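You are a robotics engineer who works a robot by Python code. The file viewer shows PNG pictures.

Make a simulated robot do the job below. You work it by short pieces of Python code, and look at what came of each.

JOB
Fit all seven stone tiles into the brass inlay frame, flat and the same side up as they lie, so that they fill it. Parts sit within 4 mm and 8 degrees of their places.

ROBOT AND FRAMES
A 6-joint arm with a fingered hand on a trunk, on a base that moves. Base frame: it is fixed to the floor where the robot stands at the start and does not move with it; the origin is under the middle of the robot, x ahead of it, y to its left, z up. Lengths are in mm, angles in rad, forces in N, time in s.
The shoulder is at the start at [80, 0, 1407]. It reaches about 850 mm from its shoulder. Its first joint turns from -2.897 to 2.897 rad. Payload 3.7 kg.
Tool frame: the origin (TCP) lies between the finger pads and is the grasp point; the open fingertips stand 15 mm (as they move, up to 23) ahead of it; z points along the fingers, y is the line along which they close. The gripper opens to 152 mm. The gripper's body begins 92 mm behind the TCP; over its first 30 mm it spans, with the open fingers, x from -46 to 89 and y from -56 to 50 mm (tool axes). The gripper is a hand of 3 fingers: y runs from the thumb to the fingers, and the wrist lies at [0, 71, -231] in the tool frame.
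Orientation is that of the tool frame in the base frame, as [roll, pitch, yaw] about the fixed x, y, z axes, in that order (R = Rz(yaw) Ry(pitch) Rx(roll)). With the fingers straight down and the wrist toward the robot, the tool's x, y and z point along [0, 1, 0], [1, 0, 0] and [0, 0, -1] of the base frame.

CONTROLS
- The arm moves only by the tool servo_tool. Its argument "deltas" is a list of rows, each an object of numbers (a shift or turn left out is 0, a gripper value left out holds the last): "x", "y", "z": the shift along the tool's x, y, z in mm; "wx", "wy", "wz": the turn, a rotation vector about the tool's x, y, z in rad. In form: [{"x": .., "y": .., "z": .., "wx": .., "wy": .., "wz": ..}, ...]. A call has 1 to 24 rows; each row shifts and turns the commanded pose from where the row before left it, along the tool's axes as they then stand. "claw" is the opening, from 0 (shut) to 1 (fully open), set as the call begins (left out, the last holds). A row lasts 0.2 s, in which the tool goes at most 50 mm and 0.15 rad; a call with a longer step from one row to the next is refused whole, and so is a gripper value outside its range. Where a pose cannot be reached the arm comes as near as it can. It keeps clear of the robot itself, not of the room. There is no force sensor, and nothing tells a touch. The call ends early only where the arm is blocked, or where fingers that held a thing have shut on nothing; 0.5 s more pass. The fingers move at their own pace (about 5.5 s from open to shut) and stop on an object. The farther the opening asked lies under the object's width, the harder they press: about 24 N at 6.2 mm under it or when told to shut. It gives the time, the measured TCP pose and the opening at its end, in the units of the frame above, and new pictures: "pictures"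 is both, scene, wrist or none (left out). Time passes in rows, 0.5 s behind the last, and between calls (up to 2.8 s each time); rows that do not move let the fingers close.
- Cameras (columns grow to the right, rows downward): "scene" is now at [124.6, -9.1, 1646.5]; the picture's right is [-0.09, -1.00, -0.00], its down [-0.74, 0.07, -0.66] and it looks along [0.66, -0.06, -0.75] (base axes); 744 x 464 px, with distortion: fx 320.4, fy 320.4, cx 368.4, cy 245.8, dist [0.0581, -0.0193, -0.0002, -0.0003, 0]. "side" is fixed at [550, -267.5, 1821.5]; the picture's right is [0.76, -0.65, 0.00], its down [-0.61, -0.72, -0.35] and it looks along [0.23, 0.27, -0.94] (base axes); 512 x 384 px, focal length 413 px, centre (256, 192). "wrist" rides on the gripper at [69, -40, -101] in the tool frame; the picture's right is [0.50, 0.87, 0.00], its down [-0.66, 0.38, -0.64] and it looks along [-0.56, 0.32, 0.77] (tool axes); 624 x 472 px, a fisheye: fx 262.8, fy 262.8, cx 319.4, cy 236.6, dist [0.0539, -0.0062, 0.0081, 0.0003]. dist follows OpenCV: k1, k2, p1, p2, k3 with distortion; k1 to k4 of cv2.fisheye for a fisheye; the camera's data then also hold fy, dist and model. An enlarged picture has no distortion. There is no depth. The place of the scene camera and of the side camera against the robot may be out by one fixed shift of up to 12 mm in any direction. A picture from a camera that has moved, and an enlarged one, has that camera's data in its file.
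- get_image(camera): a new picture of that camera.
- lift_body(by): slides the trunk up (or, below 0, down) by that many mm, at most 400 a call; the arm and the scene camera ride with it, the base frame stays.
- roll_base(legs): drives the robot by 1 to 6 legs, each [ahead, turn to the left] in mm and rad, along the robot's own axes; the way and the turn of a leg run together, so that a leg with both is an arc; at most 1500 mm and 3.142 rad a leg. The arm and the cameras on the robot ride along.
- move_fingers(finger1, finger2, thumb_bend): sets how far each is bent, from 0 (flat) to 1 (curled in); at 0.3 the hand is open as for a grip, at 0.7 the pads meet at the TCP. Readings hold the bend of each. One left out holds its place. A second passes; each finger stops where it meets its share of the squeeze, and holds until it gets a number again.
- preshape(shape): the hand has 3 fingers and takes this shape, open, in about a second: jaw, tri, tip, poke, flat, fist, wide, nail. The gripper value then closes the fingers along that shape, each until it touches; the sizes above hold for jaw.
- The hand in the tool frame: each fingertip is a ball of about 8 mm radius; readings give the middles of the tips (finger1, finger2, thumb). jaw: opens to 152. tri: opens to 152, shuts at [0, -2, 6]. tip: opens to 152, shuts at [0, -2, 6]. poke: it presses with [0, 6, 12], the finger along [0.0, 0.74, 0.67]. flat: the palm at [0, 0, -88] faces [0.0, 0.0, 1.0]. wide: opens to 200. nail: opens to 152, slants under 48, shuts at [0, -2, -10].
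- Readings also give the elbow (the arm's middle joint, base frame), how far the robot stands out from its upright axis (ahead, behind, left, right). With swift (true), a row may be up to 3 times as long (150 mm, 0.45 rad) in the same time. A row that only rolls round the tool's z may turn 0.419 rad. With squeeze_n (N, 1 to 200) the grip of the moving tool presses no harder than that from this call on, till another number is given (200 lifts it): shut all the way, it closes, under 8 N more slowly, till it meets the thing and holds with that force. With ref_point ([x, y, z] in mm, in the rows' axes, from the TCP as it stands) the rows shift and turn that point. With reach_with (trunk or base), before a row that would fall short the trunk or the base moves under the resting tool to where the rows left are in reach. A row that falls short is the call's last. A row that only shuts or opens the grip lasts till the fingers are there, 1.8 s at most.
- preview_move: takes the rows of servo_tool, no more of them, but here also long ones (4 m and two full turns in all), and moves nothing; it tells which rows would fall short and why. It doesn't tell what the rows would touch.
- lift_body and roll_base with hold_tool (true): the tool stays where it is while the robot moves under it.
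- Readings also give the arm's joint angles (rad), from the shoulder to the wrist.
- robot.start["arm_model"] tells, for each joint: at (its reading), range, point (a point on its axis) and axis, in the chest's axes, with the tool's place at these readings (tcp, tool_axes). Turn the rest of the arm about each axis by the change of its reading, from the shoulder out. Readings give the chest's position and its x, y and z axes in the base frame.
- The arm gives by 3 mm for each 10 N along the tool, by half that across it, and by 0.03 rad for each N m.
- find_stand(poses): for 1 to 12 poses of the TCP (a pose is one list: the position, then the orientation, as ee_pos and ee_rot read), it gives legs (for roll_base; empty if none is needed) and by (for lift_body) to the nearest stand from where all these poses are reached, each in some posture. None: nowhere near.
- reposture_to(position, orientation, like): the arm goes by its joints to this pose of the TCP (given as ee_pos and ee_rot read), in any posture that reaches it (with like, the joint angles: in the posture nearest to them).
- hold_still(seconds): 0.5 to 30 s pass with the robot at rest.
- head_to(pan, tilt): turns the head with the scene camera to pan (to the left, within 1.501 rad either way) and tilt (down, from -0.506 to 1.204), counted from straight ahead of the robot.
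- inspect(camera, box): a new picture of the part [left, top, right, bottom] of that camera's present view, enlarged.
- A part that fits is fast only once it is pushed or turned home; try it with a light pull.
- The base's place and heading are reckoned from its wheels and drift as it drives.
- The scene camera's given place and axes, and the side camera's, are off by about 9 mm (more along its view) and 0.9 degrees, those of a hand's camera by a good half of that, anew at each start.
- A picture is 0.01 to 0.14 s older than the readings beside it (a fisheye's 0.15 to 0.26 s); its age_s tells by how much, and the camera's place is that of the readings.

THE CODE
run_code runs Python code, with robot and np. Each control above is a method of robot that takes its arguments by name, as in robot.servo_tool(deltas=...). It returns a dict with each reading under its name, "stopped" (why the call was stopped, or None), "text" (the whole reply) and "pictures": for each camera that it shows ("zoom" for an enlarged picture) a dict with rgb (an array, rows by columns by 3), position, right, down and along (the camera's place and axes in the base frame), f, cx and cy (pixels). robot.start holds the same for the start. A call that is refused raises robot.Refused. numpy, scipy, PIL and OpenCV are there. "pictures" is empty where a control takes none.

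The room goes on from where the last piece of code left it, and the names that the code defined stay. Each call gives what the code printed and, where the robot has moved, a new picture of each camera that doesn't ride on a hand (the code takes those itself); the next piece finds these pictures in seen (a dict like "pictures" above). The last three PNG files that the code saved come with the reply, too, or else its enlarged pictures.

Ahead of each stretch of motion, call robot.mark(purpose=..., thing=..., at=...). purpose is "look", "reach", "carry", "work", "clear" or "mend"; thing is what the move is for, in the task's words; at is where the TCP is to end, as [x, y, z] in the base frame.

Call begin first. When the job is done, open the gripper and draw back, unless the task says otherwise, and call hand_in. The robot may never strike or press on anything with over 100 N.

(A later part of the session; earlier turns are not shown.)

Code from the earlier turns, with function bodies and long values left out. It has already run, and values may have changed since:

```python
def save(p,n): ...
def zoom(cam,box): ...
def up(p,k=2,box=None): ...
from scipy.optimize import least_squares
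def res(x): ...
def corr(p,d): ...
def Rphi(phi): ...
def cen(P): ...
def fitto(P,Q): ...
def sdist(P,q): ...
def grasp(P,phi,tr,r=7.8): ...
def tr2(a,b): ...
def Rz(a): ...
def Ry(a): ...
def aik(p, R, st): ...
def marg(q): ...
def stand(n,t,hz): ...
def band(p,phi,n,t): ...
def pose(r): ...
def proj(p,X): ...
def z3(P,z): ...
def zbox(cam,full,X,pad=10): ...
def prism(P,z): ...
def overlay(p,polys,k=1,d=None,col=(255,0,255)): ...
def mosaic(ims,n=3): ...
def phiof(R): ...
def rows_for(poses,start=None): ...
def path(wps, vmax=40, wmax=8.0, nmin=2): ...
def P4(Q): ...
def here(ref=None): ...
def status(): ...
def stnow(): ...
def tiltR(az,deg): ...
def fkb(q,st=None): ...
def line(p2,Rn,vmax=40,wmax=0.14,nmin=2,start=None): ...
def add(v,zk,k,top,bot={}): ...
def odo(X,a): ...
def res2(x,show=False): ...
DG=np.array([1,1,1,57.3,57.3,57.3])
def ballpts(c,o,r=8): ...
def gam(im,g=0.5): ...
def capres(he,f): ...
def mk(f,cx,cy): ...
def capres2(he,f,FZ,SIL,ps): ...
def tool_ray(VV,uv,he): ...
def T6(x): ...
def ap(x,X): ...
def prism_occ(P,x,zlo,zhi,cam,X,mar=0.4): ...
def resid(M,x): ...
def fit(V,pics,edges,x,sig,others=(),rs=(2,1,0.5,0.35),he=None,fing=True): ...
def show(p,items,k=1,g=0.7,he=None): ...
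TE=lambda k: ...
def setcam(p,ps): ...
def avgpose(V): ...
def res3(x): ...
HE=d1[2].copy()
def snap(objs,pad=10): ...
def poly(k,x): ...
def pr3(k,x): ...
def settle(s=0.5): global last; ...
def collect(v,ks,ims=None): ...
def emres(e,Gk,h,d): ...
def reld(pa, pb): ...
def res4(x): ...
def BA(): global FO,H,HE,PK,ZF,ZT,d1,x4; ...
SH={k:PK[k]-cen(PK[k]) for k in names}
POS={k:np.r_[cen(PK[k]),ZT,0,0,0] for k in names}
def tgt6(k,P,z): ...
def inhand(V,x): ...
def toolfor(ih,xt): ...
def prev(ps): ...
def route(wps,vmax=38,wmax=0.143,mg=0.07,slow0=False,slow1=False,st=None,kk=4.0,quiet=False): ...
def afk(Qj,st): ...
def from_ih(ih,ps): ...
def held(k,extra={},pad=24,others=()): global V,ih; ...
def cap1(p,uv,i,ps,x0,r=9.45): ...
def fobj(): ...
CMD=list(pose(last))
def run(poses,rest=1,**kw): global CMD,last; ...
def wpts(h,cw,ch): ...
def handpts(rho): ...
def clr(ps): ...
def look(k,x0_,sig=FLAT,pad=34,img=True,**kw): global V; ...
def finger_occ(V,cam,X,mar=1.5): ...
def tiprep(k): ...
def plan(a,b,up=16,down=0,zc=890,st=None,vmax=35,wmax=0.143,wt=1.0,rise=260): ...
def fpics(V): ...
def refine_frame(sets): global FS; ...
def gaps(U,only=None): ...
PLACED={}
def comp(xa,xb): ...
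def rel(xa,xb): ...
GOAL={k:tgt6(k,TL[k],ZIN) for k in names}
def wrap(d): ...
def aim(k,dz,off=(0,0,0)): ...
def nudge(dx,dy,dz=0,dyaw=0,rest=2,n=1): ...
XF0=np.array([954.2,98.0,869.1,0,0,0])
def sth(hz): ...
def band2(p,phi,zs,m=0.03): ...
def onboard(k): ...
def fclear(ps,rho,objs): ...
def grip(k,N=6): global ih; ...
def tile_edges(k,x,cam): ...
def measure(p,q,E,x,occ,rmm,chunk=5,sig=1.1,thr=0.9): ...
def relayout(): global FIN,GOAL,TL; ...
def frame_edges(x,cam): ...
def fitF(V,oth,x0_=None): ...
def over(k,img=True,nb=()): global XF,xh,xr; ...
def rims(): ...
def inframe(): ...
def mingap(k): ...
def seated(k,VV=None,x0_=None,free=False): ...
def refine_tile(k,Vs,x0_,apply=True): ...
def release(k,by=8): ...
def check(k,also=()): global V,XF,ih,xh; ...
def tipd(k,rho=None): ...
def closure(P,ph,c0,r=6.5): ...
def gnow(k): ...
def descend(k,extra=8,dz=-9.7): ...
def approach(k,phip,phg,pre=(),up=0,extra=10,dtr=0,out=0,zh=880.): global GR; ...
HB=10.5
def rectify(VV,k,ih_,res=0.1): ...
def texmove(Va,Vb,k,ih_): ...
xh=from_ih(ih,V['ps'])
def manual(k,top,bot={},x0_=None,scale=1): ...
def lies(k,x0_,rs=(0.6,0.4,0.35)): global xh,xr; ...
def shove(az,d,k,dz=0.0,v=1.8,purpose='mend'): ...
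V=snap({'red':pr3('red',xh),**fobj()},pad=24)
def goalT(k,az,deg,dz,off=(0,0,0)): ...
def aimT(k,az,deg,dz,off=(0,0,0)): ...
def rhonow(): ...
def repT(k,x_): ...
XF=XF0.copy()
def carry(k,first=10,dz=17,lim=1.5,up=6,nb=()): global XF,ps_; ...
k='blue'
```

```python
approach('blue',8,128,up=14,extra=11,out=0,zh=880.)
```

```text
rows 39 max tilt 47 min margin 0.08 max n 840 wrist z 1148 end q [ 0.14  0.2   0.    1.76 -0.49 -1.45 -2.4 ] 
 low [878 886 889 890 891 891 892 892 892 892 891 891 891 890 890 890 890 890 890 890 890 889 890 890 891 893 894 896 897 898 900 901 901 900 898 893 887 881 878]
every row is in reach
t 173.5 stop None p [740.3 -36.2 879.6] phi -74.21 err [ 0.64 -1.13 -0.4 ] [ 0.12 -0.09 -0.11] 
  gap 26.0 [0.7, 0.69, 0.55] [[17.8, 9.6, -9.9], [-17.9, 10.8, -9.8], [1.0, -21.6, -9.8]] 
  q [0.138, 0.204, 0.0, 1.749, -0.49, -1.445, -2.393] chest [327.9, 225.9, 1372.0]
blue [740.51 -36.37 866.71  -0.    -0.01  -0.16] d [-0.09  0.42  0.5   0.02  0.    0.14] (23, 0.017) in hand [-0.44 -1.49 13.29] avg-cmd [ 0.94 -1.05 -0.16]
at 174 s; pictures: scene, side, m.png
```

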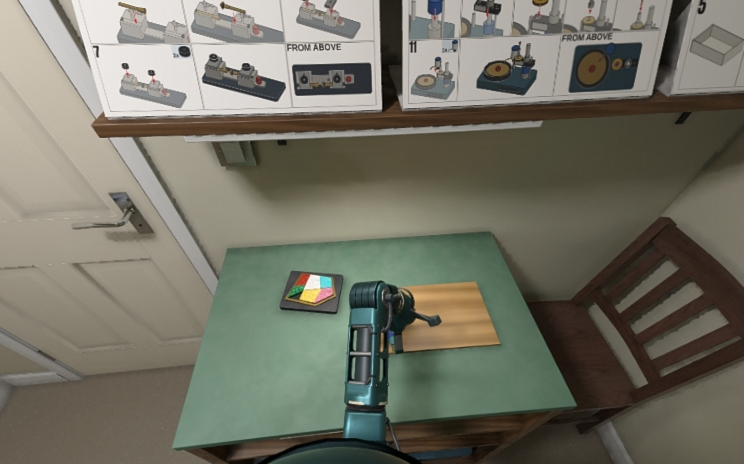

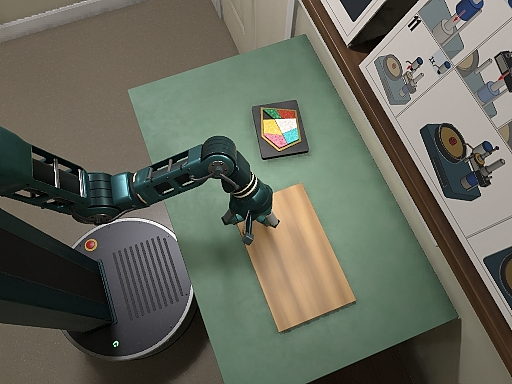

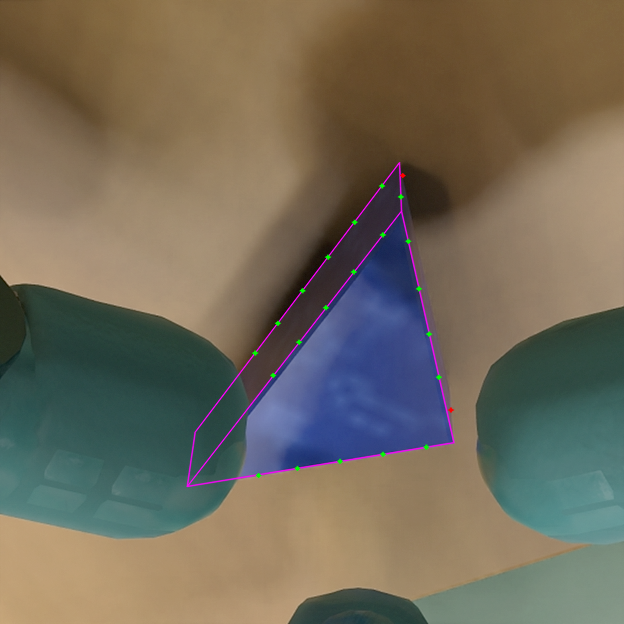

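```python
descend('blue',extra=None,dz=-9.2)
ih=inhand(V,POS['blue']);tiprep('blue')
```

```text
{'c': array([739.56, -34.64]), 'rho': np.float64(15.150694010599045), 'e': [0, 1, 2], 'mar': array([11.24, 19.86, 12.89]), 'dev': array([ 12.18,  -3.77, -17.31])}
t 174.8 stop None p [739.3 -35.5 856.1] phi -73.87 err [-0.26 -0.86 -1.41] [-0.   -0.12  0.09] 
  gap 26.0 [0.7, 0.7, 0.55] [[17.8, 9.6, -9.9], [-17.9, 10.8, -9.8], [1.0, -21.6, -9.8]] 
  q [0.136, 0.188, 0.0, 1.681, -0.492, -1.368, -2.36] chest [327.9, 226.0, 1372.0]
blue [739.64 -36.83 867.71   0.01  -0.01  -0.21] d [-0.87 -0.45  1.    0.02 -0.   -0.04] (31, 0.021) in hand [  0.52  -2.12 -10.2 ] avg-cmd [ 0.02 -0.92 -0.78]
centre off [-0.86 -0.45]
  tip 0 outside 10.6 above -0.3  tip 1 outside 13.0 above -0.4  tip 2 outside 12.7 above -0.4
at 175 s; pictures: scene, side, m.png
```

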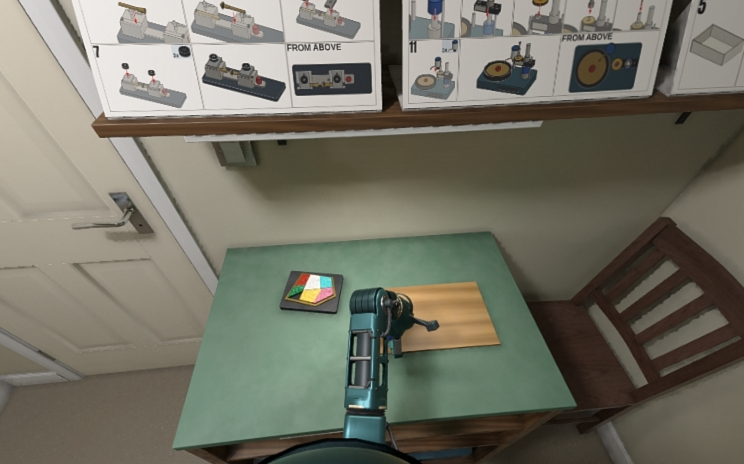

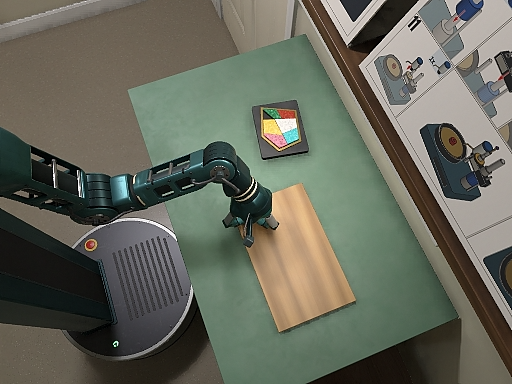

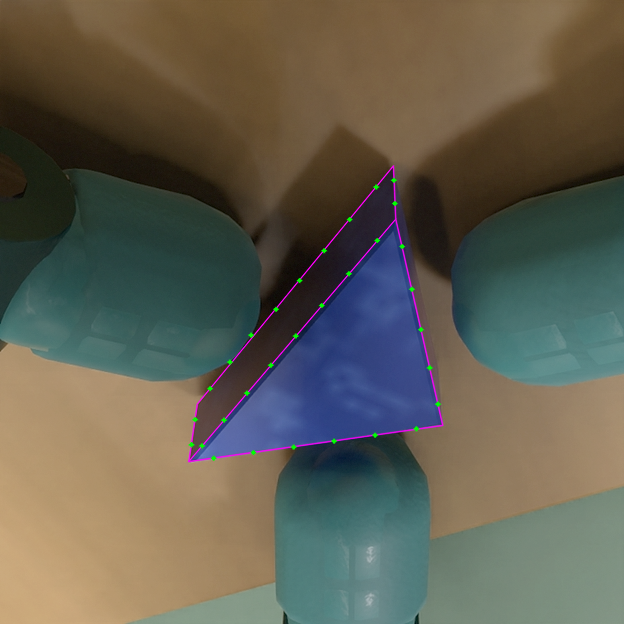

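```python
grip('blue',5)
```

```text
t 176.2 stop None p [739.1 -35.5 856.1] phi -73.87 err [-0.46 -0.86 -1.41] [-0.   -0.12  0.09] 
  gap 14.5 [0.72, 0.72, 0.58] [[13.1, 8.3, -10.3], [-13.0, 7.5, -10.1], [0.5, -14.9, -10.3]] 
  q [0.136, 0.188, 0.0, 1.681, -0.492, -1.368, -2.36] chest [327.9, 226.0, 1372.0]
blue [740.26 -36.47 868.4    0.15  -0.18   2.81] d [ 0.62  0.35  0.69  0.13 -0.17  3.02] (22, 0.011) in hand [ -0.18  -1.95 -10.88] avg-cmd [-0.12 -0.88 -0.78]
  tip 0 outside 7.0 above -0.6  tip 1 outside 6.5 above -0.8  tip 2 outside 6.2 above -0.6
t 176.9 stop None p [740.  -35.5 866.1] phi -73.87 err [ 0.44 -0.86  0.59] [-0.   -0.12  0.09] 
  gap 14.4 [0.72, 0.72, 0.58] [[13.1, 8.3, -10.3], [-13.0, 7.5, -10.1], [0.5, -14.9, -10.3]] 
  q [0.136, 0.192, 0.0, 1.71, -0.49, -1.396, -2.375] chest [327.9, 226.0, 1372.0]
held blue in hand [ -0.06  -1.93 -10.42] moved [0.11 0.01 0.47] [ 0.09  0.18 -0.08] tilt in hand [-0.03  0.01] {'n': 21, 'med': 0.009, 'sd': array([0.21, 0.21, 0.38, 0.42, 0.44, 0.15])}
  tip 0 outside 6.9 above -0.1  tip 1 outside 6.5 above -0.3  tip 2 outside 6.2 above -0.1
at 177 s; pictures: scene, side, m.png
```

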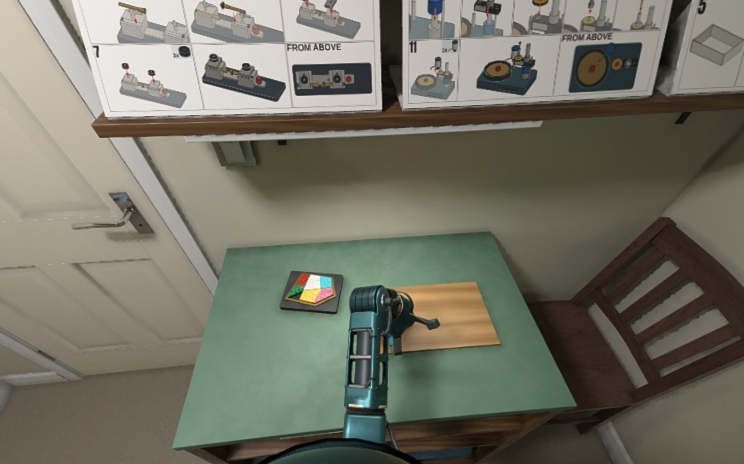

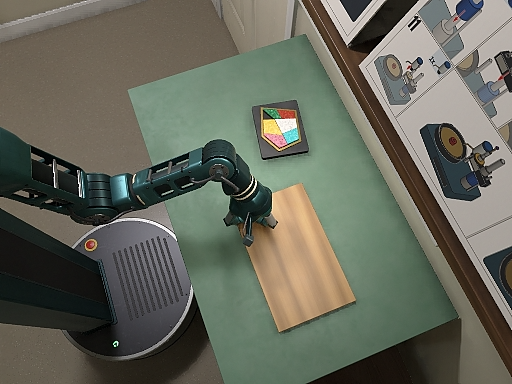

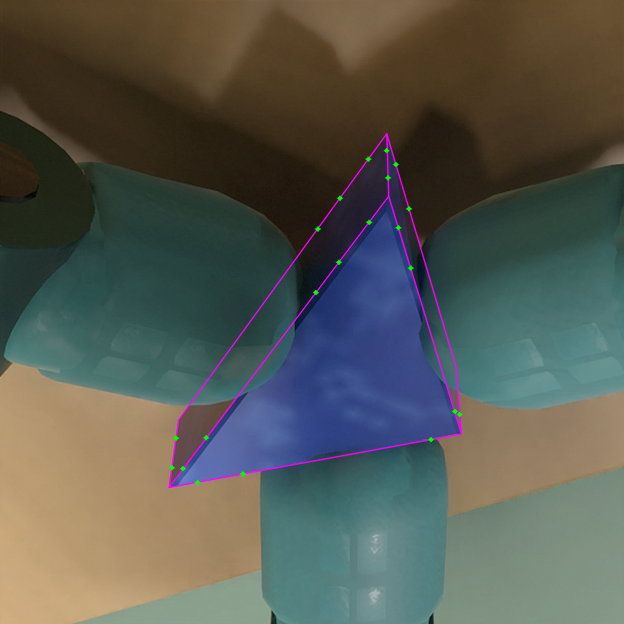

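```python
ihB=(ih[0].copy(),ih[1].copy());VB=V
pt,Rt=toolfor(ih,comp(XF0,GOAL['blue']))
for wt in (1,2,4):
    ps=plan(CMD,(pt+[0,0,21],Rt),up=6,zc=888,wt=wt);P=np.array([p for p,_ in ps]);print(wt,'len',np.linalg.norm(np.diff(P,axis=0),axis=1).sum(),np.int32(P[::4]).tolist())
```

```text
rows 38 max tilt 48 min margin 0.09 max n 843 wrist z 1144 end q [-0.21  0.57  0.    1.18  0.16 -1.07  2.89] 
 low [867 874 880 887 891 894 896 896 896 894 893 892 891 890 889 888 888 887 888 888 887 888 888 889 889 890 891 892 893 894 895 895 894 893 891 888 884 883]
1 len 307.79337376670776 [[739, -34, 869], [776, -19, 905], [808, 0, 920], [836, 15, 925], [860, 31, 927], [879, 47, 927], [894, 67, 925], [907, 90, 919], [924, 114, 909], [943, 139, 888]]
rows 37 max tilt 44 min margin 0.08 max n 843 wrist z 1147 end q [-0.21  0.57  0.    1.18  0.16 -1.07  2.89] 
 low [867 874 882 888 892 895 896 896 894 893 891 890 889 888 888 887 887 888 888 887 888 888 889 890 891 892 893 895 895 895 895 895 894 891 888 884 883]
2 len 314.47521055544286 [[739, -34, 869], [780, -20, 905], [818, -2, 917], [854, 12, 922], [882, 28, 925], [894, 49, 922], [900, 73, 918], [908, 98, 914], [925, 122, 904], [946, 142, 885]]
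rows 37 max tilt 40 min margin 0.08 max n 863 wrist z 1144 end q [-0.21  0.57  0.    1.18  0.16 -1.07  2.89] 
 low [867 876 884 890 893 893 892 890 889 889 888 888 888 887 887 887 887 888 888 888 887 887 887 888 888 888 889 889 889 890 891 893 893 892 889 885 883]
4 len 341.3764973541566 [[739, -34, 869], [792, -31, 903], [838, -17, 908], [883, -4, 915], [915, 13, 920], [930, 38, 919], [932, 66, 912], [931, 95, 906], [937, 122, 901], [946, 142, 885]]
at 177 s; pictures: none, as the robot has not moved
```

```python
_plan=plan
plan=lambda *a,**k:_plan(*a,**{**k,'wt':3.5})
try: carry('blue',first=8,dz=21,nb=('yellow','green'),lim=2.0)
finally: plan=_plan
```

```text
rows 37 max tilt 45 min margin 0.11 max n 872 wrist z 1141 end q [-0.21  0.57  0.    1.18  0.16 -1.07  2.89] 
 low [867 875 884 890 893 893 892 891 890 889 888 888 888 887 887 887 887 888 888 887 887 887 888 888 888 889 890 891 891 892 893 893 893 892 889 885 883]
every row is in reach
t 180.6 stop None p [916.    4.6 923.5] phi 175.69 err [ 0.22 -0.39 -0.92] [-0.18 -0.36 -0.15] 
  gap 14.5 [0.72, 0.72, 0.58] [[13.7, 7.5, -10.3], [-13.0, 7.5, -10.1], [-0.3, -14.5, -10.9]] 
  q [-0.03, 0.457, 0.0, 1.463, -0.162, -1.852, -0.147] chest [328.2, 226.1, 1372.0]
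held blue in hand [ -0.31  -1.76 -10.48] moved [-0.24  0.17 -0.06] [ 0.98  0.19 -0.28] tilt in hand [-0.21  1.  ] {'n': 22, 'med': 0.014, 'sd': array([0.3 , 0.36, 0.14, 0.54, 0.33, 0.3 ])}
t 185.9 stop None p [947.9 141.6 885.4] phi 5.15 err [ 1.79 -1.07  0.22] [-0.23 -0.36  0.08] 
  gap 14.3 [0.72, 0.72, 0.58] [[13.7, 7.5, -10.3], [-13.0, 7.5, -10.1], [0.3, -14.8, -9.5]] 
  q [-0.215, 0.571, 0.0, 1.175, 0.161, -1.059, 2.89] chest [328.0, 226.0, 1372.0]
held blue in hand [ -0.42  -1.75 -10.22] moved [-0.11  0.01  0.26] [-0.65 -0.46  0.08] tilt in hand [0.25 0.34] {'n': 22, 'med': 0.02, 'sd': array([0.19, 0.28, 0.44, 0.53, 0.38, 0.17])}
frame [952.28  97.82 868.61  -0.18  -0.58   0.41] 36 {'n': 78, 'med': 0.093, 'sd': array([0.04, 0.03, 0.06, 0.09, 0.08, 0.04])}
   yellow moved [ 0.92  0.08 -0.01 -0.    0.   -0.86] {'n': 14, 'med': 0.004, 'sd': array([0.04, 0.07, 0.03, 0.03, 0.03, 0.16])}
   green moved [-0.11 -0.11  0.   -0.    0.   -0.46] {'n': 11, 'med': 0.026, 'sd': array([0.05, 0.12, 0.03, 0.03, 0.03, 0.26])}
OFF GOAL [ 2.24  0.5  21.49  0.29 -0.1  -0.07]
  yellow-blue [3.3  3.06]  green-blue [-1.71 -1.65]  blue-wall4 [1.96 2.13]
at 186 s; pictures: scene, side, m.png
```

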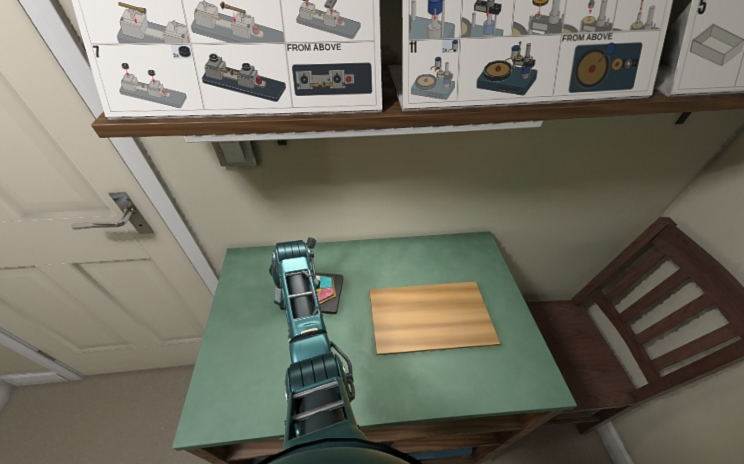

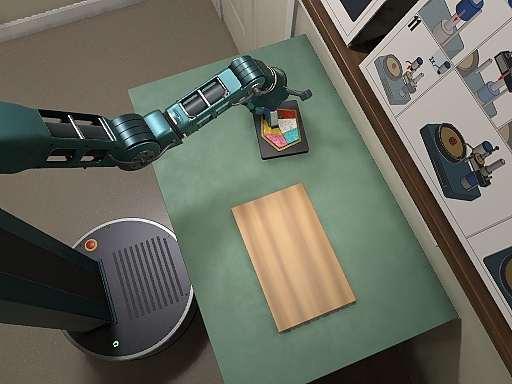

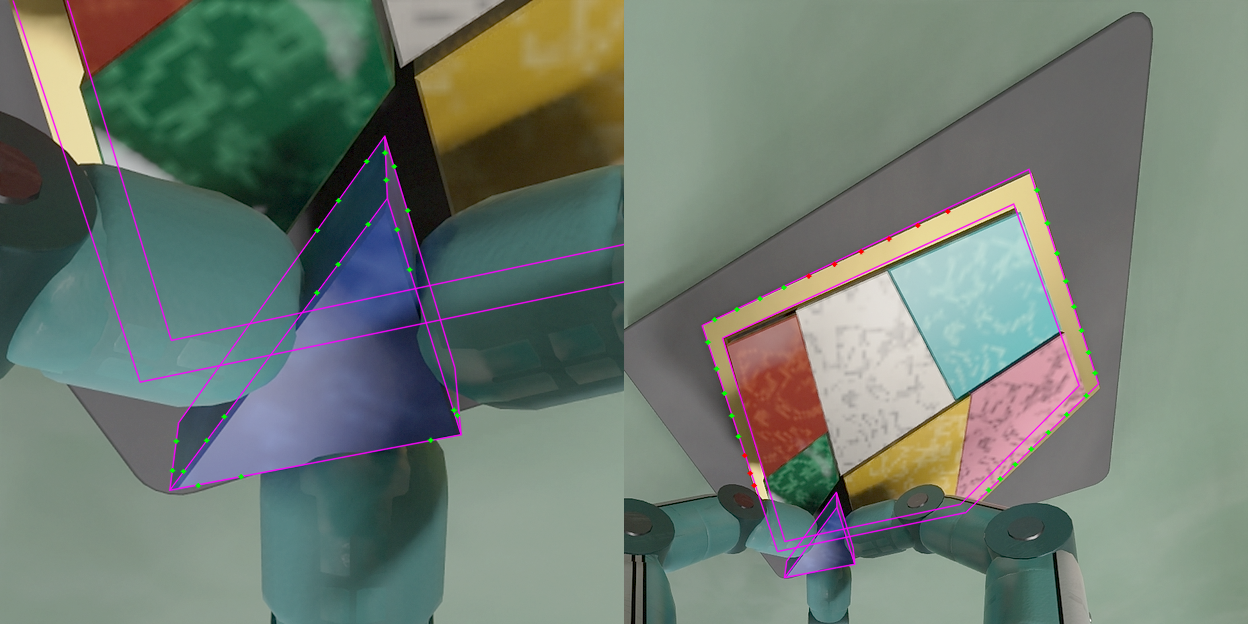

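```python
def fitF2(V,oth,x0_=None):
    x0_=np.r_[XF[:3],0,0,np.radians(-0.1)] if x0_ is None else x0_;res=[]
    for d in [(0,0,0),(1,0,0),(-1,0,0),(0,1,0),(0,-1,0),(1,-1,1),(0,0,1),(1,0,1),(-1,1,-1)]:
        xf,MF,s,g_=_fitF(V,oth,x0_+np.r_[d,0,0,0]);res.append((g_,xf,MF,s))
    res.sort(key=lambda r:-r[0]);print([r[0] for r in res]);return res[0][1:]+(res[0][0],)
if '_fitF' not in globals(): _fitF=fitF
fitF=fitF2
over('blue',nb=('yellow','green','white'))
```

```text
held blue in hand [ -0.41  -1.76 -10.22] moved [ 0.01 -0.   -0.  ] [-0.01  0.   -0.  ] tilt in hand [0.24 0.34] {'n': 22, 'med': 0.017, 'sd': array([0.19, 0.28, 0.44, 0.53, 0.38, 0.17])}
[np.int64(109), np.int64(107), np.int64(107), np.int64(107), np.int64(107), np.int64(107), np.int64(107), np.int64(107), np.int64(82)]
frame [952.05  98.18 869.61   0.03   0.06  -0.11] 109 {'n': 115, 'med': 0.013, 'sd': array([0.02, 0.03, 0.04, 0.09, 0.06, 0.03])}
   yellow moved [ 0.43 -0.19  0.   -0.    0.   -0.93] {'n': 20, 'med': 0.096, 'sd': array([0.05, 0.06, 0.03, 0.03, 0.03, 0.14])}
   green moved [ 0.09 -0.15 -0.    0.   -0.   -0.13] {'n': 20, 'med': 0.045, 'sd': array([0.05, 0.06, 0.03, 0.03, 0.03, 0.24])}
   white moved [0.23 0.46 0.01 0.   0.   0.18] {'n': 33, 'med': 0.035, 'sd': array([0.03, 0.03, 0.03, 0.03, 0.03, 0.09])}
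OFF GOAL [ 1.75  0.19 20.27  0.07 -0.73  0.46]
  yellow-blue [2.67 2.68]  green-blue [-1.39 -0.96]  blue-wall4 [1.87 1.77]
at 186 s; pictures: m.png
```

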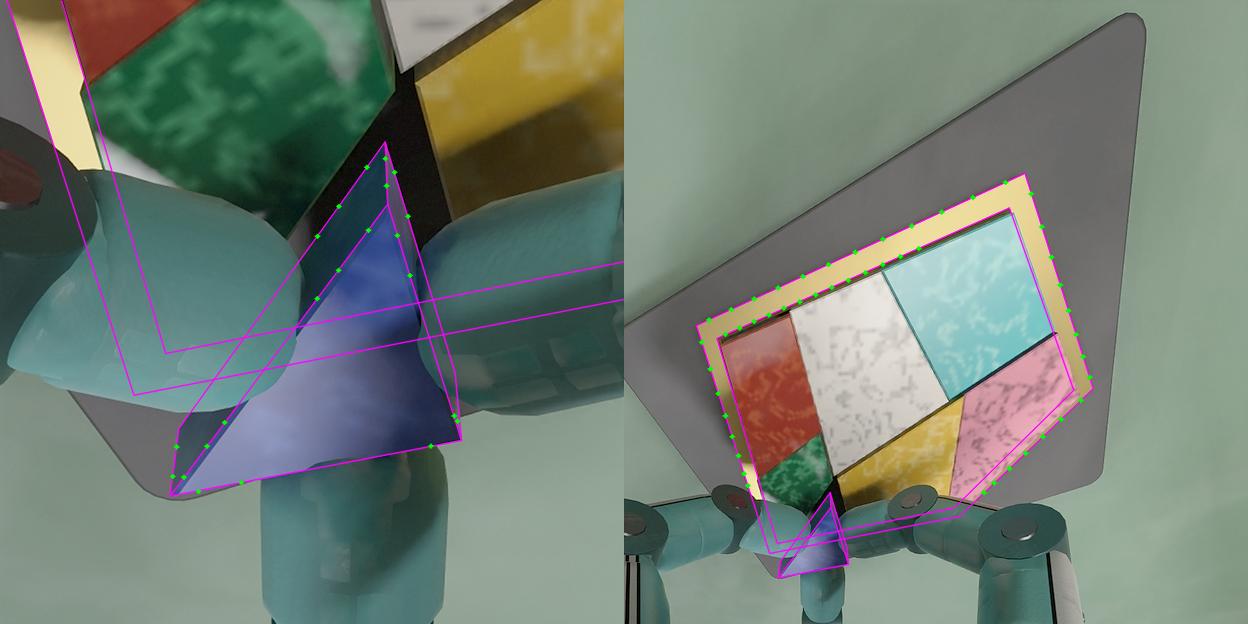

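```python
xh[3:5]*=0.6
run(line(*aim('blue',12.5,(-0.1,-0.6,0)),vmax=4),rest=3)
over('blue',nb=('yellow','green'))
print(fclear(V['ps'],rhonow(),inframe()))
```

```text
t 187.6 stop None p [944.  140.7 877.5] phi 4.69 err [-0.16 -1.19  0.07] [-0.12 -0.46  0.08] 
  gap 14.3 [0.72, 0.72, 0.58] [[13.7, 7.5, -10.3], [-13.0, 7.5, -10.1], [0.3, -14.8, -9.5]] 
  q [-0.211, 0.565, 0.0, 1.157, 0.161, -1.044, 2.894] chest [328.0, 226.0, 1372.0]
held blue in hand [ -0.33  -1.79 -10.34] moved [ 0.08 -0.04 -0.12] [ 0.04  0.09 -0.05] tilt in hand [0.16 0.37] {'n': 22, 'med': 0.022, 'sd': array([0.17, 0.25, 0.39, 0.49, 0.38, 0.15])}
[np.int64(91), np.int64(91), np.int64(91), np.int64(91), np.int64(91), np.int64(91), np.int64(90), np.int64(90), np.int64(90)]
frame [953.3   98.8  869.7   -0.05   0.06  -0.18] 91 {'n': 117, 'med': 0.036, 'sd': array([0.02, 0.03, 0.05, 0.07, 0.1 , 0.03])}
   yellow moved [ 0.52 -0.34 -0.   -0.    0.   -0.91] {'n': 16, 'med': 0.12, 'sd': array([0.05, 0.08, 0.03, 0.03, 0.03, 0.15])}
   green moved [ 0.07 -0.24 -0.    0.   -0.   -0.02] {'n': 17, 'med': 0.033, 'sd': array([0.05, 0.06, 0.03, 0.03, 0.03, 0.24])}
OFF GOAL [-1.35 -1.37 12.6   0.21 -0.34  0.06]
  yellow-blue [-0.43 -0.62]  green-blue [1.96 2.11]  blue-wall4 [0.41 0.5 ]
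{'green': 0.6, 'red': 7.8, 'yellow': 0.6, 'rim4': 6.6}
at 188 s; pictures: scene, side, m.png
```

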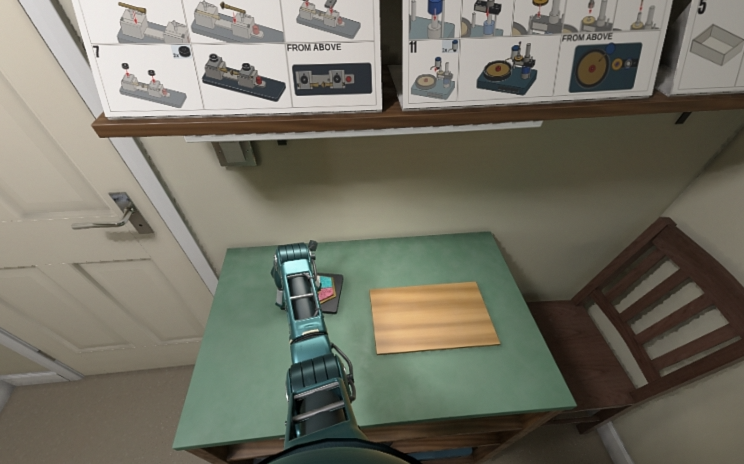

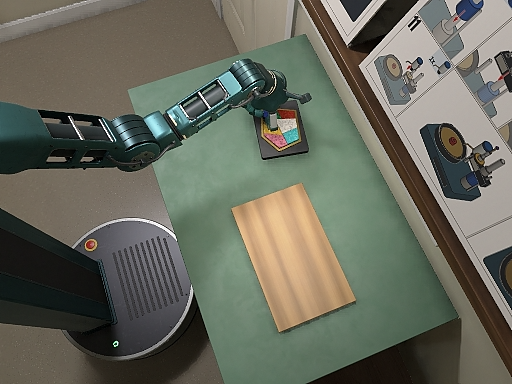

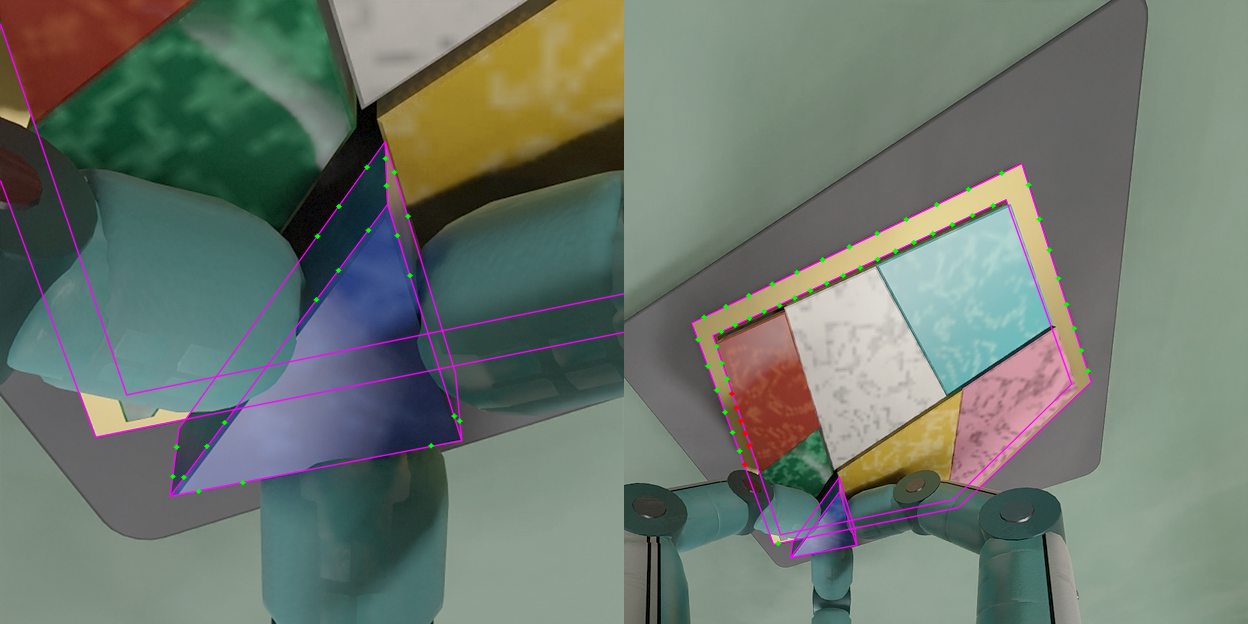

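```python
run(line(CMD[0]+[0.8,0.45,-0.3],CMD[1],nmin=1),rest=2,claw=0,squeeze_n=1.2)
over('blue',nb=('yellow','green'))
print(fclear(V['ps'],rhonow(),inframe()))
```

```text
t 188.7 stop None p [944.8 142.5 876.5] phi 4.69 err [-0.16  0.16 -0.63] [-0.12 -0.46  0.08] 
  gap 15.2 [0.72, 0.72, 0.58] [[13.7, 6.7, -9.5], [-12.3, 8.1, -10.3], [0.9, -15.8, -9.1]] 
  q [-0.213, 0.567, 0.0, 1.154, 0.159, -1.042, 2.896] chest [328.0, 226.0, 1372.0]
held blue in hand [-0.24 -1.9  -9.61] moved [ 0.09 -0.1   0.73] [-2.62  0.13  0.05] tilt in hand [ 0.03 -2.24] {'n': 22, 'med': 0.028, 'sd': array([0.18, 0.25, 0.41, 0.54, 0.38, 0.15])}
[np.int64(109), np.int64(108), np.int64(108), np.int64(108), np.int64(108), np.int64(108), np.int64(108), np.int64(108), np.int64(108)]
frame [953.51  98.27 869.43  -0.06  -0.01  -0.17] 109 {'n': 117, 'med': 0.026, 'sd': array([0.03, 0.03, 0.04, 0.09, 0.05, 0.03])}
   yellow moved [ 0.51 -0.13 -0.   -0.    0.   -1.19] {'n': 11, 'med': 0.086, 'sd': array([0.05, 0.08, 0.03, 0.03, 0.03, 0.2 ])}
   green moved [ 0.39 -0.5  -0.   -0.   -0.    0.03] {'n': 8, 'med': 0.025, 'sd': array([0.08, 0.14, 0.03, 0.03, 0.03, 0.5 ])}
OFF GOAL [-0.63 -0.45 11.85 -0.2   2.34  0.01]
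  yellow-blue [0.75 0.53]  green-blue [1.19 1.31]  blue-wall4 [0.38 0.49]
{'green': 0.6, 'red': 7.7, 'yellow': 0.6, 'rim4': 6.6}
at 189 s; pictures: scene, side, m.png
```

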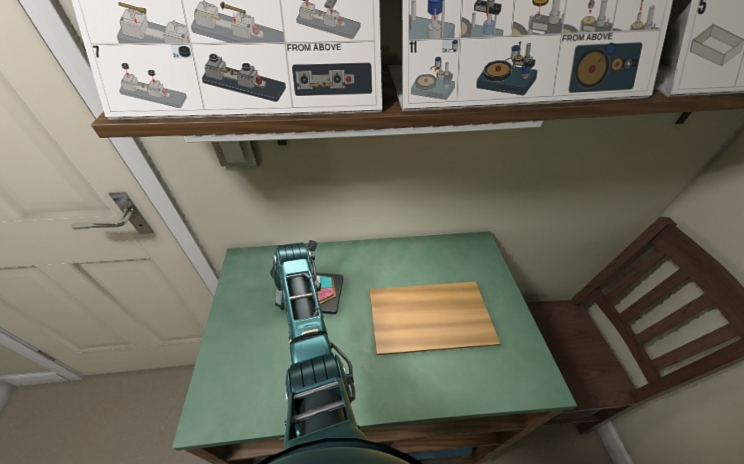

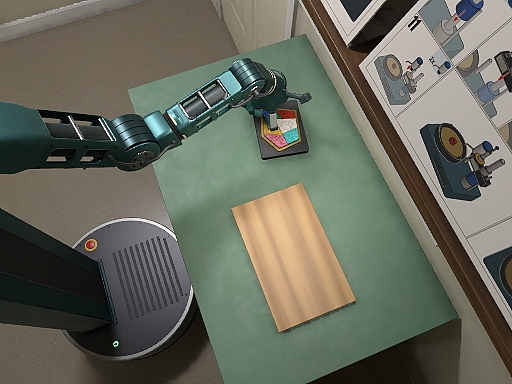

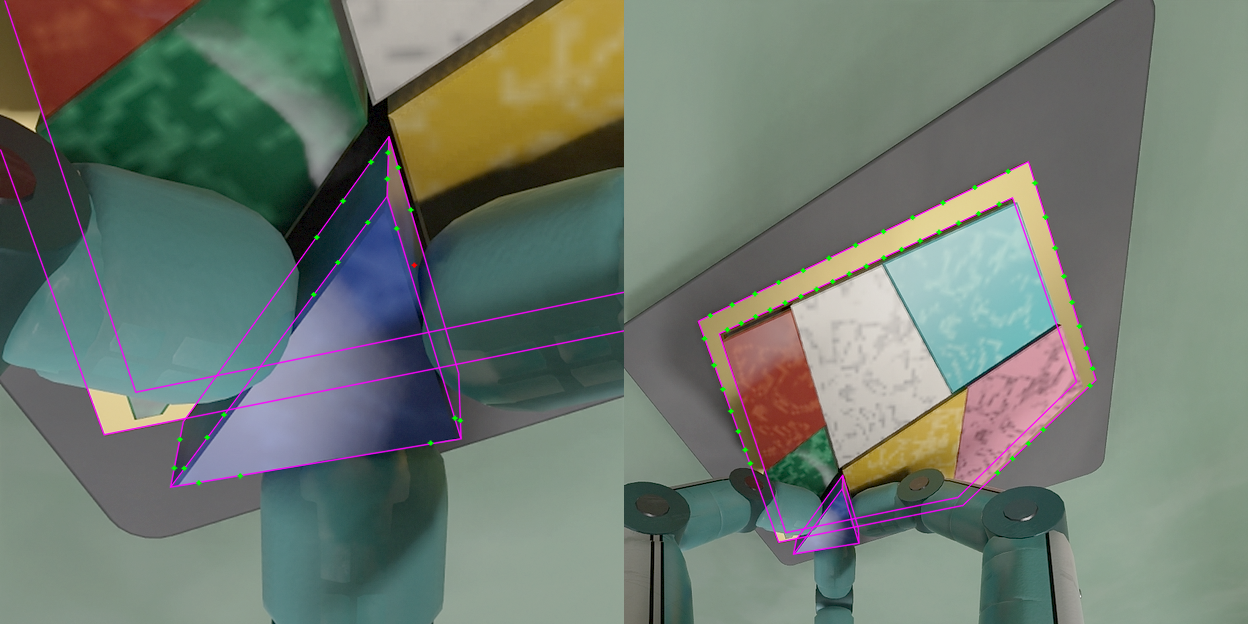

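```python
keep={m:v.copy() for m,v in PLACED.items()}
release('blue',by=7)
check('blue')
save(mosaic([V['z']['blue']['rgb'],V['z']['F']['rgb']]),'w.png')
```

```text
t 190.0 stop None p [944.7 142.5 876.5] phi 4.69 err [-0.26  0.16 -0.63] [-0.12 -0.46  0.08] 
  gap 21.6 [0.71, 0.7, 0.56] [[15.7, 9.2, -9.8], [-17.6, 10.4, -9.9], [-0.3, -19.2, -9.8]] 
  q [-0.213, 0.567, 0.0, 1.154, 0.159, -1.042, 2.896] chest [328.0, 226.0, 1372.0]
[np.int64(118), np.int64(118), np.int64(118), np.int64(118), np.int64(118), np.int64(118), np.int64(118), np.int64(118), np.int64(118)]
frame [953.54  98.26 869.42  -0.05   0.01  -0.15] 118 127
blue flat fit [-0.93 -2.23 -0.   -0.   -0.    9.34] 12 0.202 | free [-0.36 -3.24  0.73  0.32  2.84 10.4 ] 0.057 [0.66 1.04 1.66 1.42 1.75 0.45]
  yellow-blue [-2.23  1.8 ]  green-blue [-1.26  5.12]  blue-wall4 [ 2.97 -1.61]
  tip 0 outside 8.1 above 12.1  tip 1 outside 11.5 above 12.2  tip 2 outside 11.1 above 12.0
at 190 s; pictures: scene, side, m.png, w.png
```

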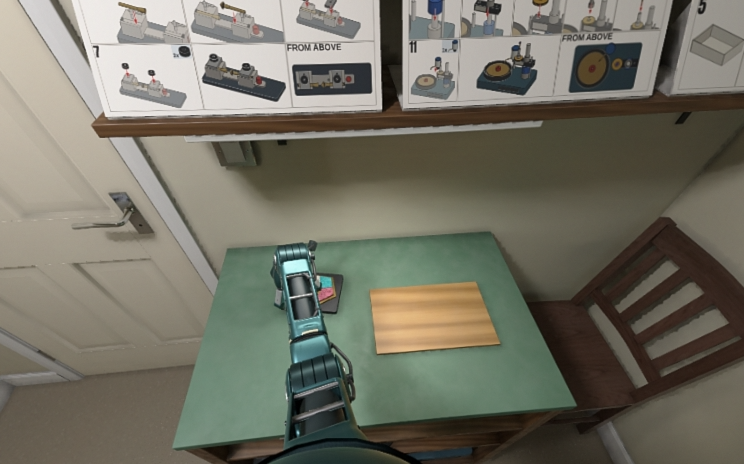

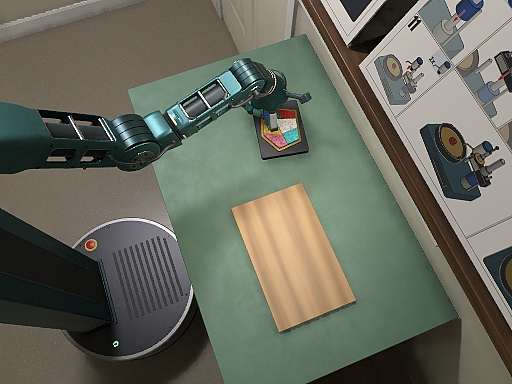

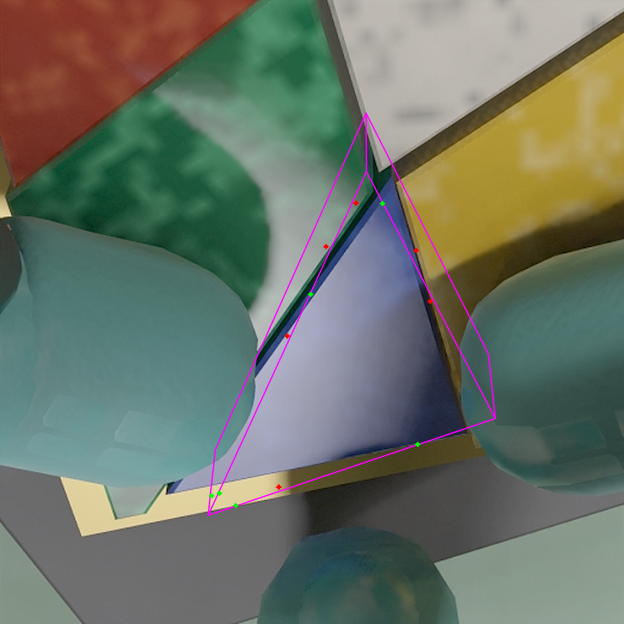

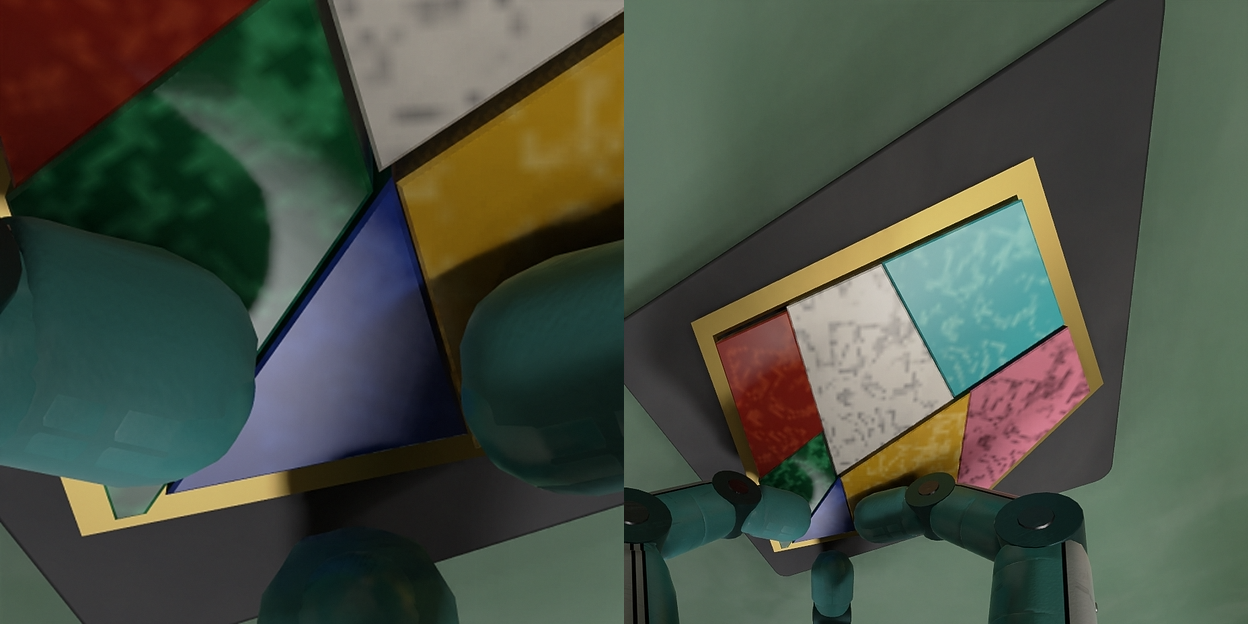

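```python
q=corr(V['z']['blue'],HE);uv=np.array([(467,434),(167,493),(390,176)],float)
o=least_squares(lambda v:(proj(q,poly('blue',comp(XF,GOAL['blue']+[v[0],v[1],v[3],0,0,v[2]])))-uv).ravel(),np.zeros(4));print('blue',o.x*[1,1,57.3,1],o.fun)
PLACED['blue']=GOAL['blue']+[o.x[0],o.x[1],0,0,0,o.x[2]]
VA=snap({**{m:pr3(m,comp(XF,GOAL[m])) for m in GOAL},**fobj()},pad=14);XFA=XF.copy()
if abs(o.x[3])<2:
    pe=CMD[0]+[-45,10,55]
    robot.mark(purpose='clear',thing='blue stone tile',at=list(map(float,pe)))
    p0=CMD[0].copy();R0=CMD[1]
    ps=[(p0+d,R0) for d in ([0,0,5],[-1,0,15],[-12,3,31],[-33,7,47],[-45,10,55])]
    if prev(ps):
        run(ps,rest=3,claw=47/152,squeeze_n=6)
        V=snap({**{m:pr3(m,comp(XF,GOAL[m])) for m in GOAL},**fobj()},pad=14);VBk=V
        XF,MF,s,good=fitF(V,[(SH[m],comp(XF,v),-HB,0.4) for m,v in PLACED.items()]);print(XF*DG,good,s);XFB=XF.copy()
        save(up(V['z']['F'],2),'w.png')
```

```text
blue [-0.12 -0.87  0.03 -1.1 ] [ 0.18 -0.84 -0.43  0.35  0.21  0.44]
every row is in reach
t 191.7 stop None p [900.9 151.1 930.1] phi 4.69 err [ 0.94 -1.24 -2.03] [-0.12 -0.46  0.08] 
  gap 47.5 [0.62, 0.62, 0.48] [[27.2, 16.4, -10.4], [-26.8, 16.1, -10.3], [-0.8, -32.4, -10.5]] 
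  q [-0.222, 0.45, 0.0, 1.566, 0.136, -1.332, 2.95] chest [328.1, 225.9, 1372.0]
[np.int64(110), np.int64(110), np.int64(110), np.int64(110), np.int64(110), np.int64(110), np.int64(110), np.int64(110), np.int64(110)]
[953.15  98.46 870.82   0.     0.01  -0.12] 110 {'n': 113, 'med': 0.021, 'sd': array([0.03, 0.03, 0.04, 0.08, 0.09, 0.03])}
at 192 s; pictures: scene, side, w.png
```

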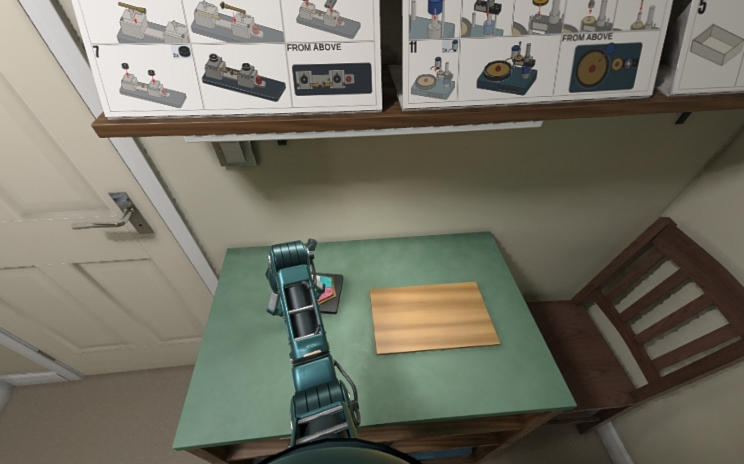

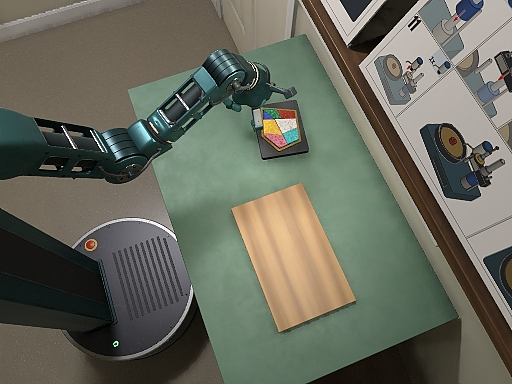

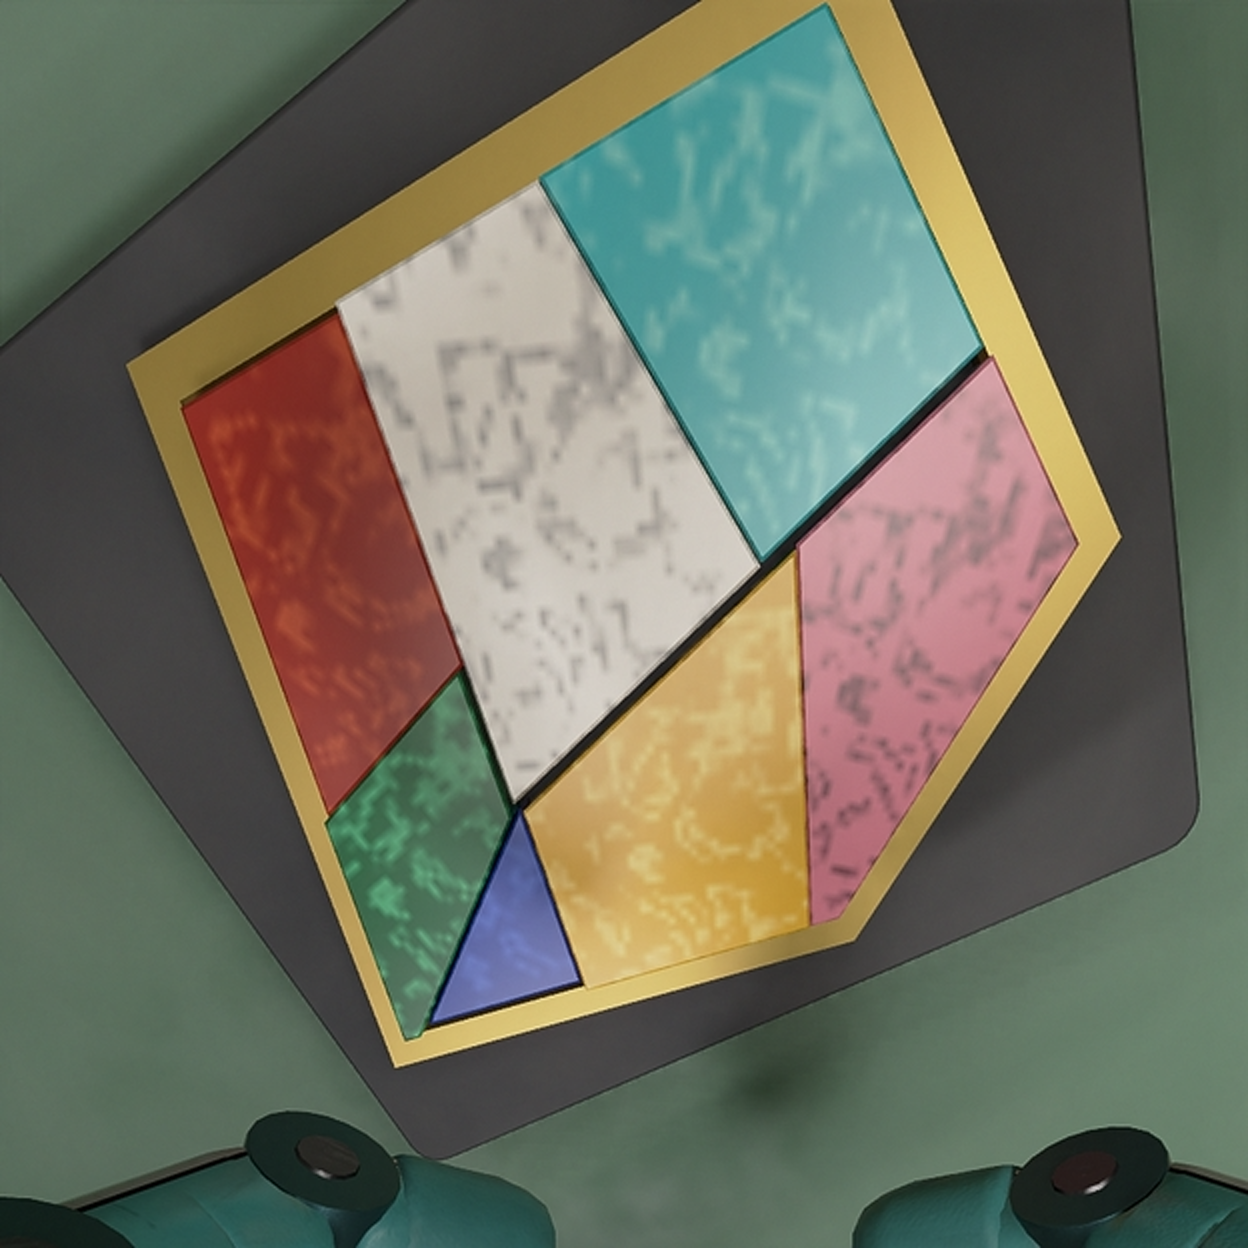

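```python
from scipy.ndimage import map_coordinates,gaussian_filter
def samp(VV,xf,k,X):
    q=corr(VV['z'][k],HE);key='hp'
    if key not in VV['z'][k]:
        g=VV['z'][k]['rgb'].astype(float).mean(2);VV['z'][k][key]=gaussian_filter(g,1.0)
    uv=proj(q,ap(xf,X));return map_coordinates(VV['z'][k][key],[uv[:,1],uv[:,0]],order=1,mode='nearest')
gx,gy=np.meshgrid(np.linspace(-3,3,25),np.linspace(-3,3,25));G=np.c_[gx.ravel(),gy.ravel()];G=G[np.hypot(*G.T)<=3.2];A_=np.c_[np.ones(len(G)),G,G**2,G[:,0]*G[:,1]];Pj=np.linalg.pinv(A_)
def nrm(a): a=a-A_@(Pj@a);return a/np.linalg.norm(a)
for k in GOAL:
    P=poly(k,GOAL[k])[:,:2];pts=[(x,y) for x in np.arange(P[:,0].min(),P[:,0].max(),3.) for y in np.arange(P[:,1].min(),P[:,1].max(),3.) if sdist(P,np.array([x,y]))<-4.8];out=[]
    for p in pts:
        zs=np.arange(2,11,0.1);sc=[nrm(samp(VA,XFA,k,z3(G+p,z)))@nrm(samp(VBk,XFB,k,z3(G+p,z))) for z in zs]
        if max(sc)>0.85: out.append([*p,zs[np.argmax(sc)]])
    out=np.array(out)
    if len(out)>=4:
        c=cen(P);co=np.linalg.lstsq(np.c_[np.ones(len(out)),out[:,:2]-c],out[:,2],rcond=None)[0];print(k,len(out),'/',len(pts),'top above rim %.2f'%co[0],'tilt deg',np.degrees(co[1:]),'range',out[:,2].min().round(1),out[:,2].max().round(1))
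    else: print(k,len(pts),out)
p=zoom('side',[248,95,318,165]);save(p,'sd.png')
```

```text
green 9 / 34 top above rim 5.89 tilt deg [ 0.45 -0.41] range 5.7 6.1
blue 9 [[-7.55 43.71  5.9 ]
 [-4.55 43.71  5.8 ]]
pink 68 / 72 top above rim 5.95 tilt deg [-0.21 -0.01] range 5.8 6.1
cyan 66 / 67 top above rim 5.91 tilt deg [ 0.   -0.02] range 5.8 6.0
red 47 / 50 top above rim 6.01 tilt deg [ 0.32 -0.05] range 5.9 6.3
white 107 / 109 top above rim 5.98 tilt deg [-0.09  0.01] range 5.9 6.2
yellow 26 / 102 top above rim 5.84 tilt deg [ 0.62 -0.36] range 5.6 6.2
(384, 512, 3) {'position': array([ 550. , -267.5, 1821.5]), 'right': array([ 0.76, -0.65,  0.  ]), 'down': array([-0.61, -0.72, -0.35]), 'along': array([ 0.23,  0.27, -0.94]), 'f': 2265.2, 'cx': 107.9, 'cy': 532.1, 'age_s': 0.1}
at 192 s; pictures: sd.png
```

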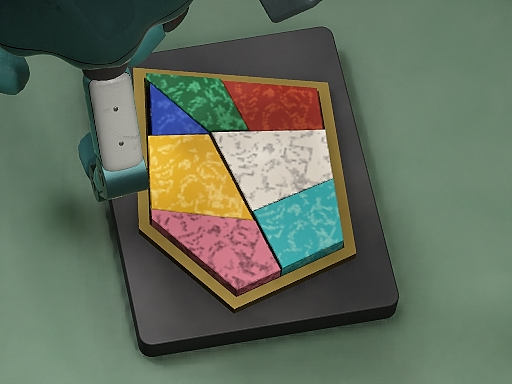

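```python
pe=np.array([790.,165.,985.]);ps=line(pe,Rphi(15),vmax=16)
if prev(ps):
    robot.mark(purpose='clear',thing='brass inlay frame',at=list(map(float,pe)))
    run(ps,rest=6,claw=1.0,squeeze_n=200)
p=zoom('side',[228,85,338,175]);save(p,'sd.png')
```

```text
every row is in reach
t 194.8 stop None p [789.9 165.4 984.2] phi 15.06 err [-0.1  0.4 -0.8] [-0.5  -0.35  0.06] 
  gap 151.8 [0.3, 0.3, 0.3] [[72.6, 42.1, 6.3], [-73.4, 41.8, 5.3], [-0.6, -84.1, 6.6]] 
  q [-0.188, 0.243, 0.0, 2.136, 0.262, -1.714, 2.848] chest [327.9, 226.0, 1372.0]
(384, 512, 3) {'position': array([ 550. , -267.5, 1821.5]), 'right': array([ 0.76, -0.65,  0.  ]), 'down': array([-0.61, -0.72, -0.35]), 'along': array([ 0.23,  0.27, -0.94]), 'f': 1761.8, 'cx': 140.8, 'cy': 456.5, 'age_s': 0.063}
at 195 s; pictures: scene, side, sd.png
```

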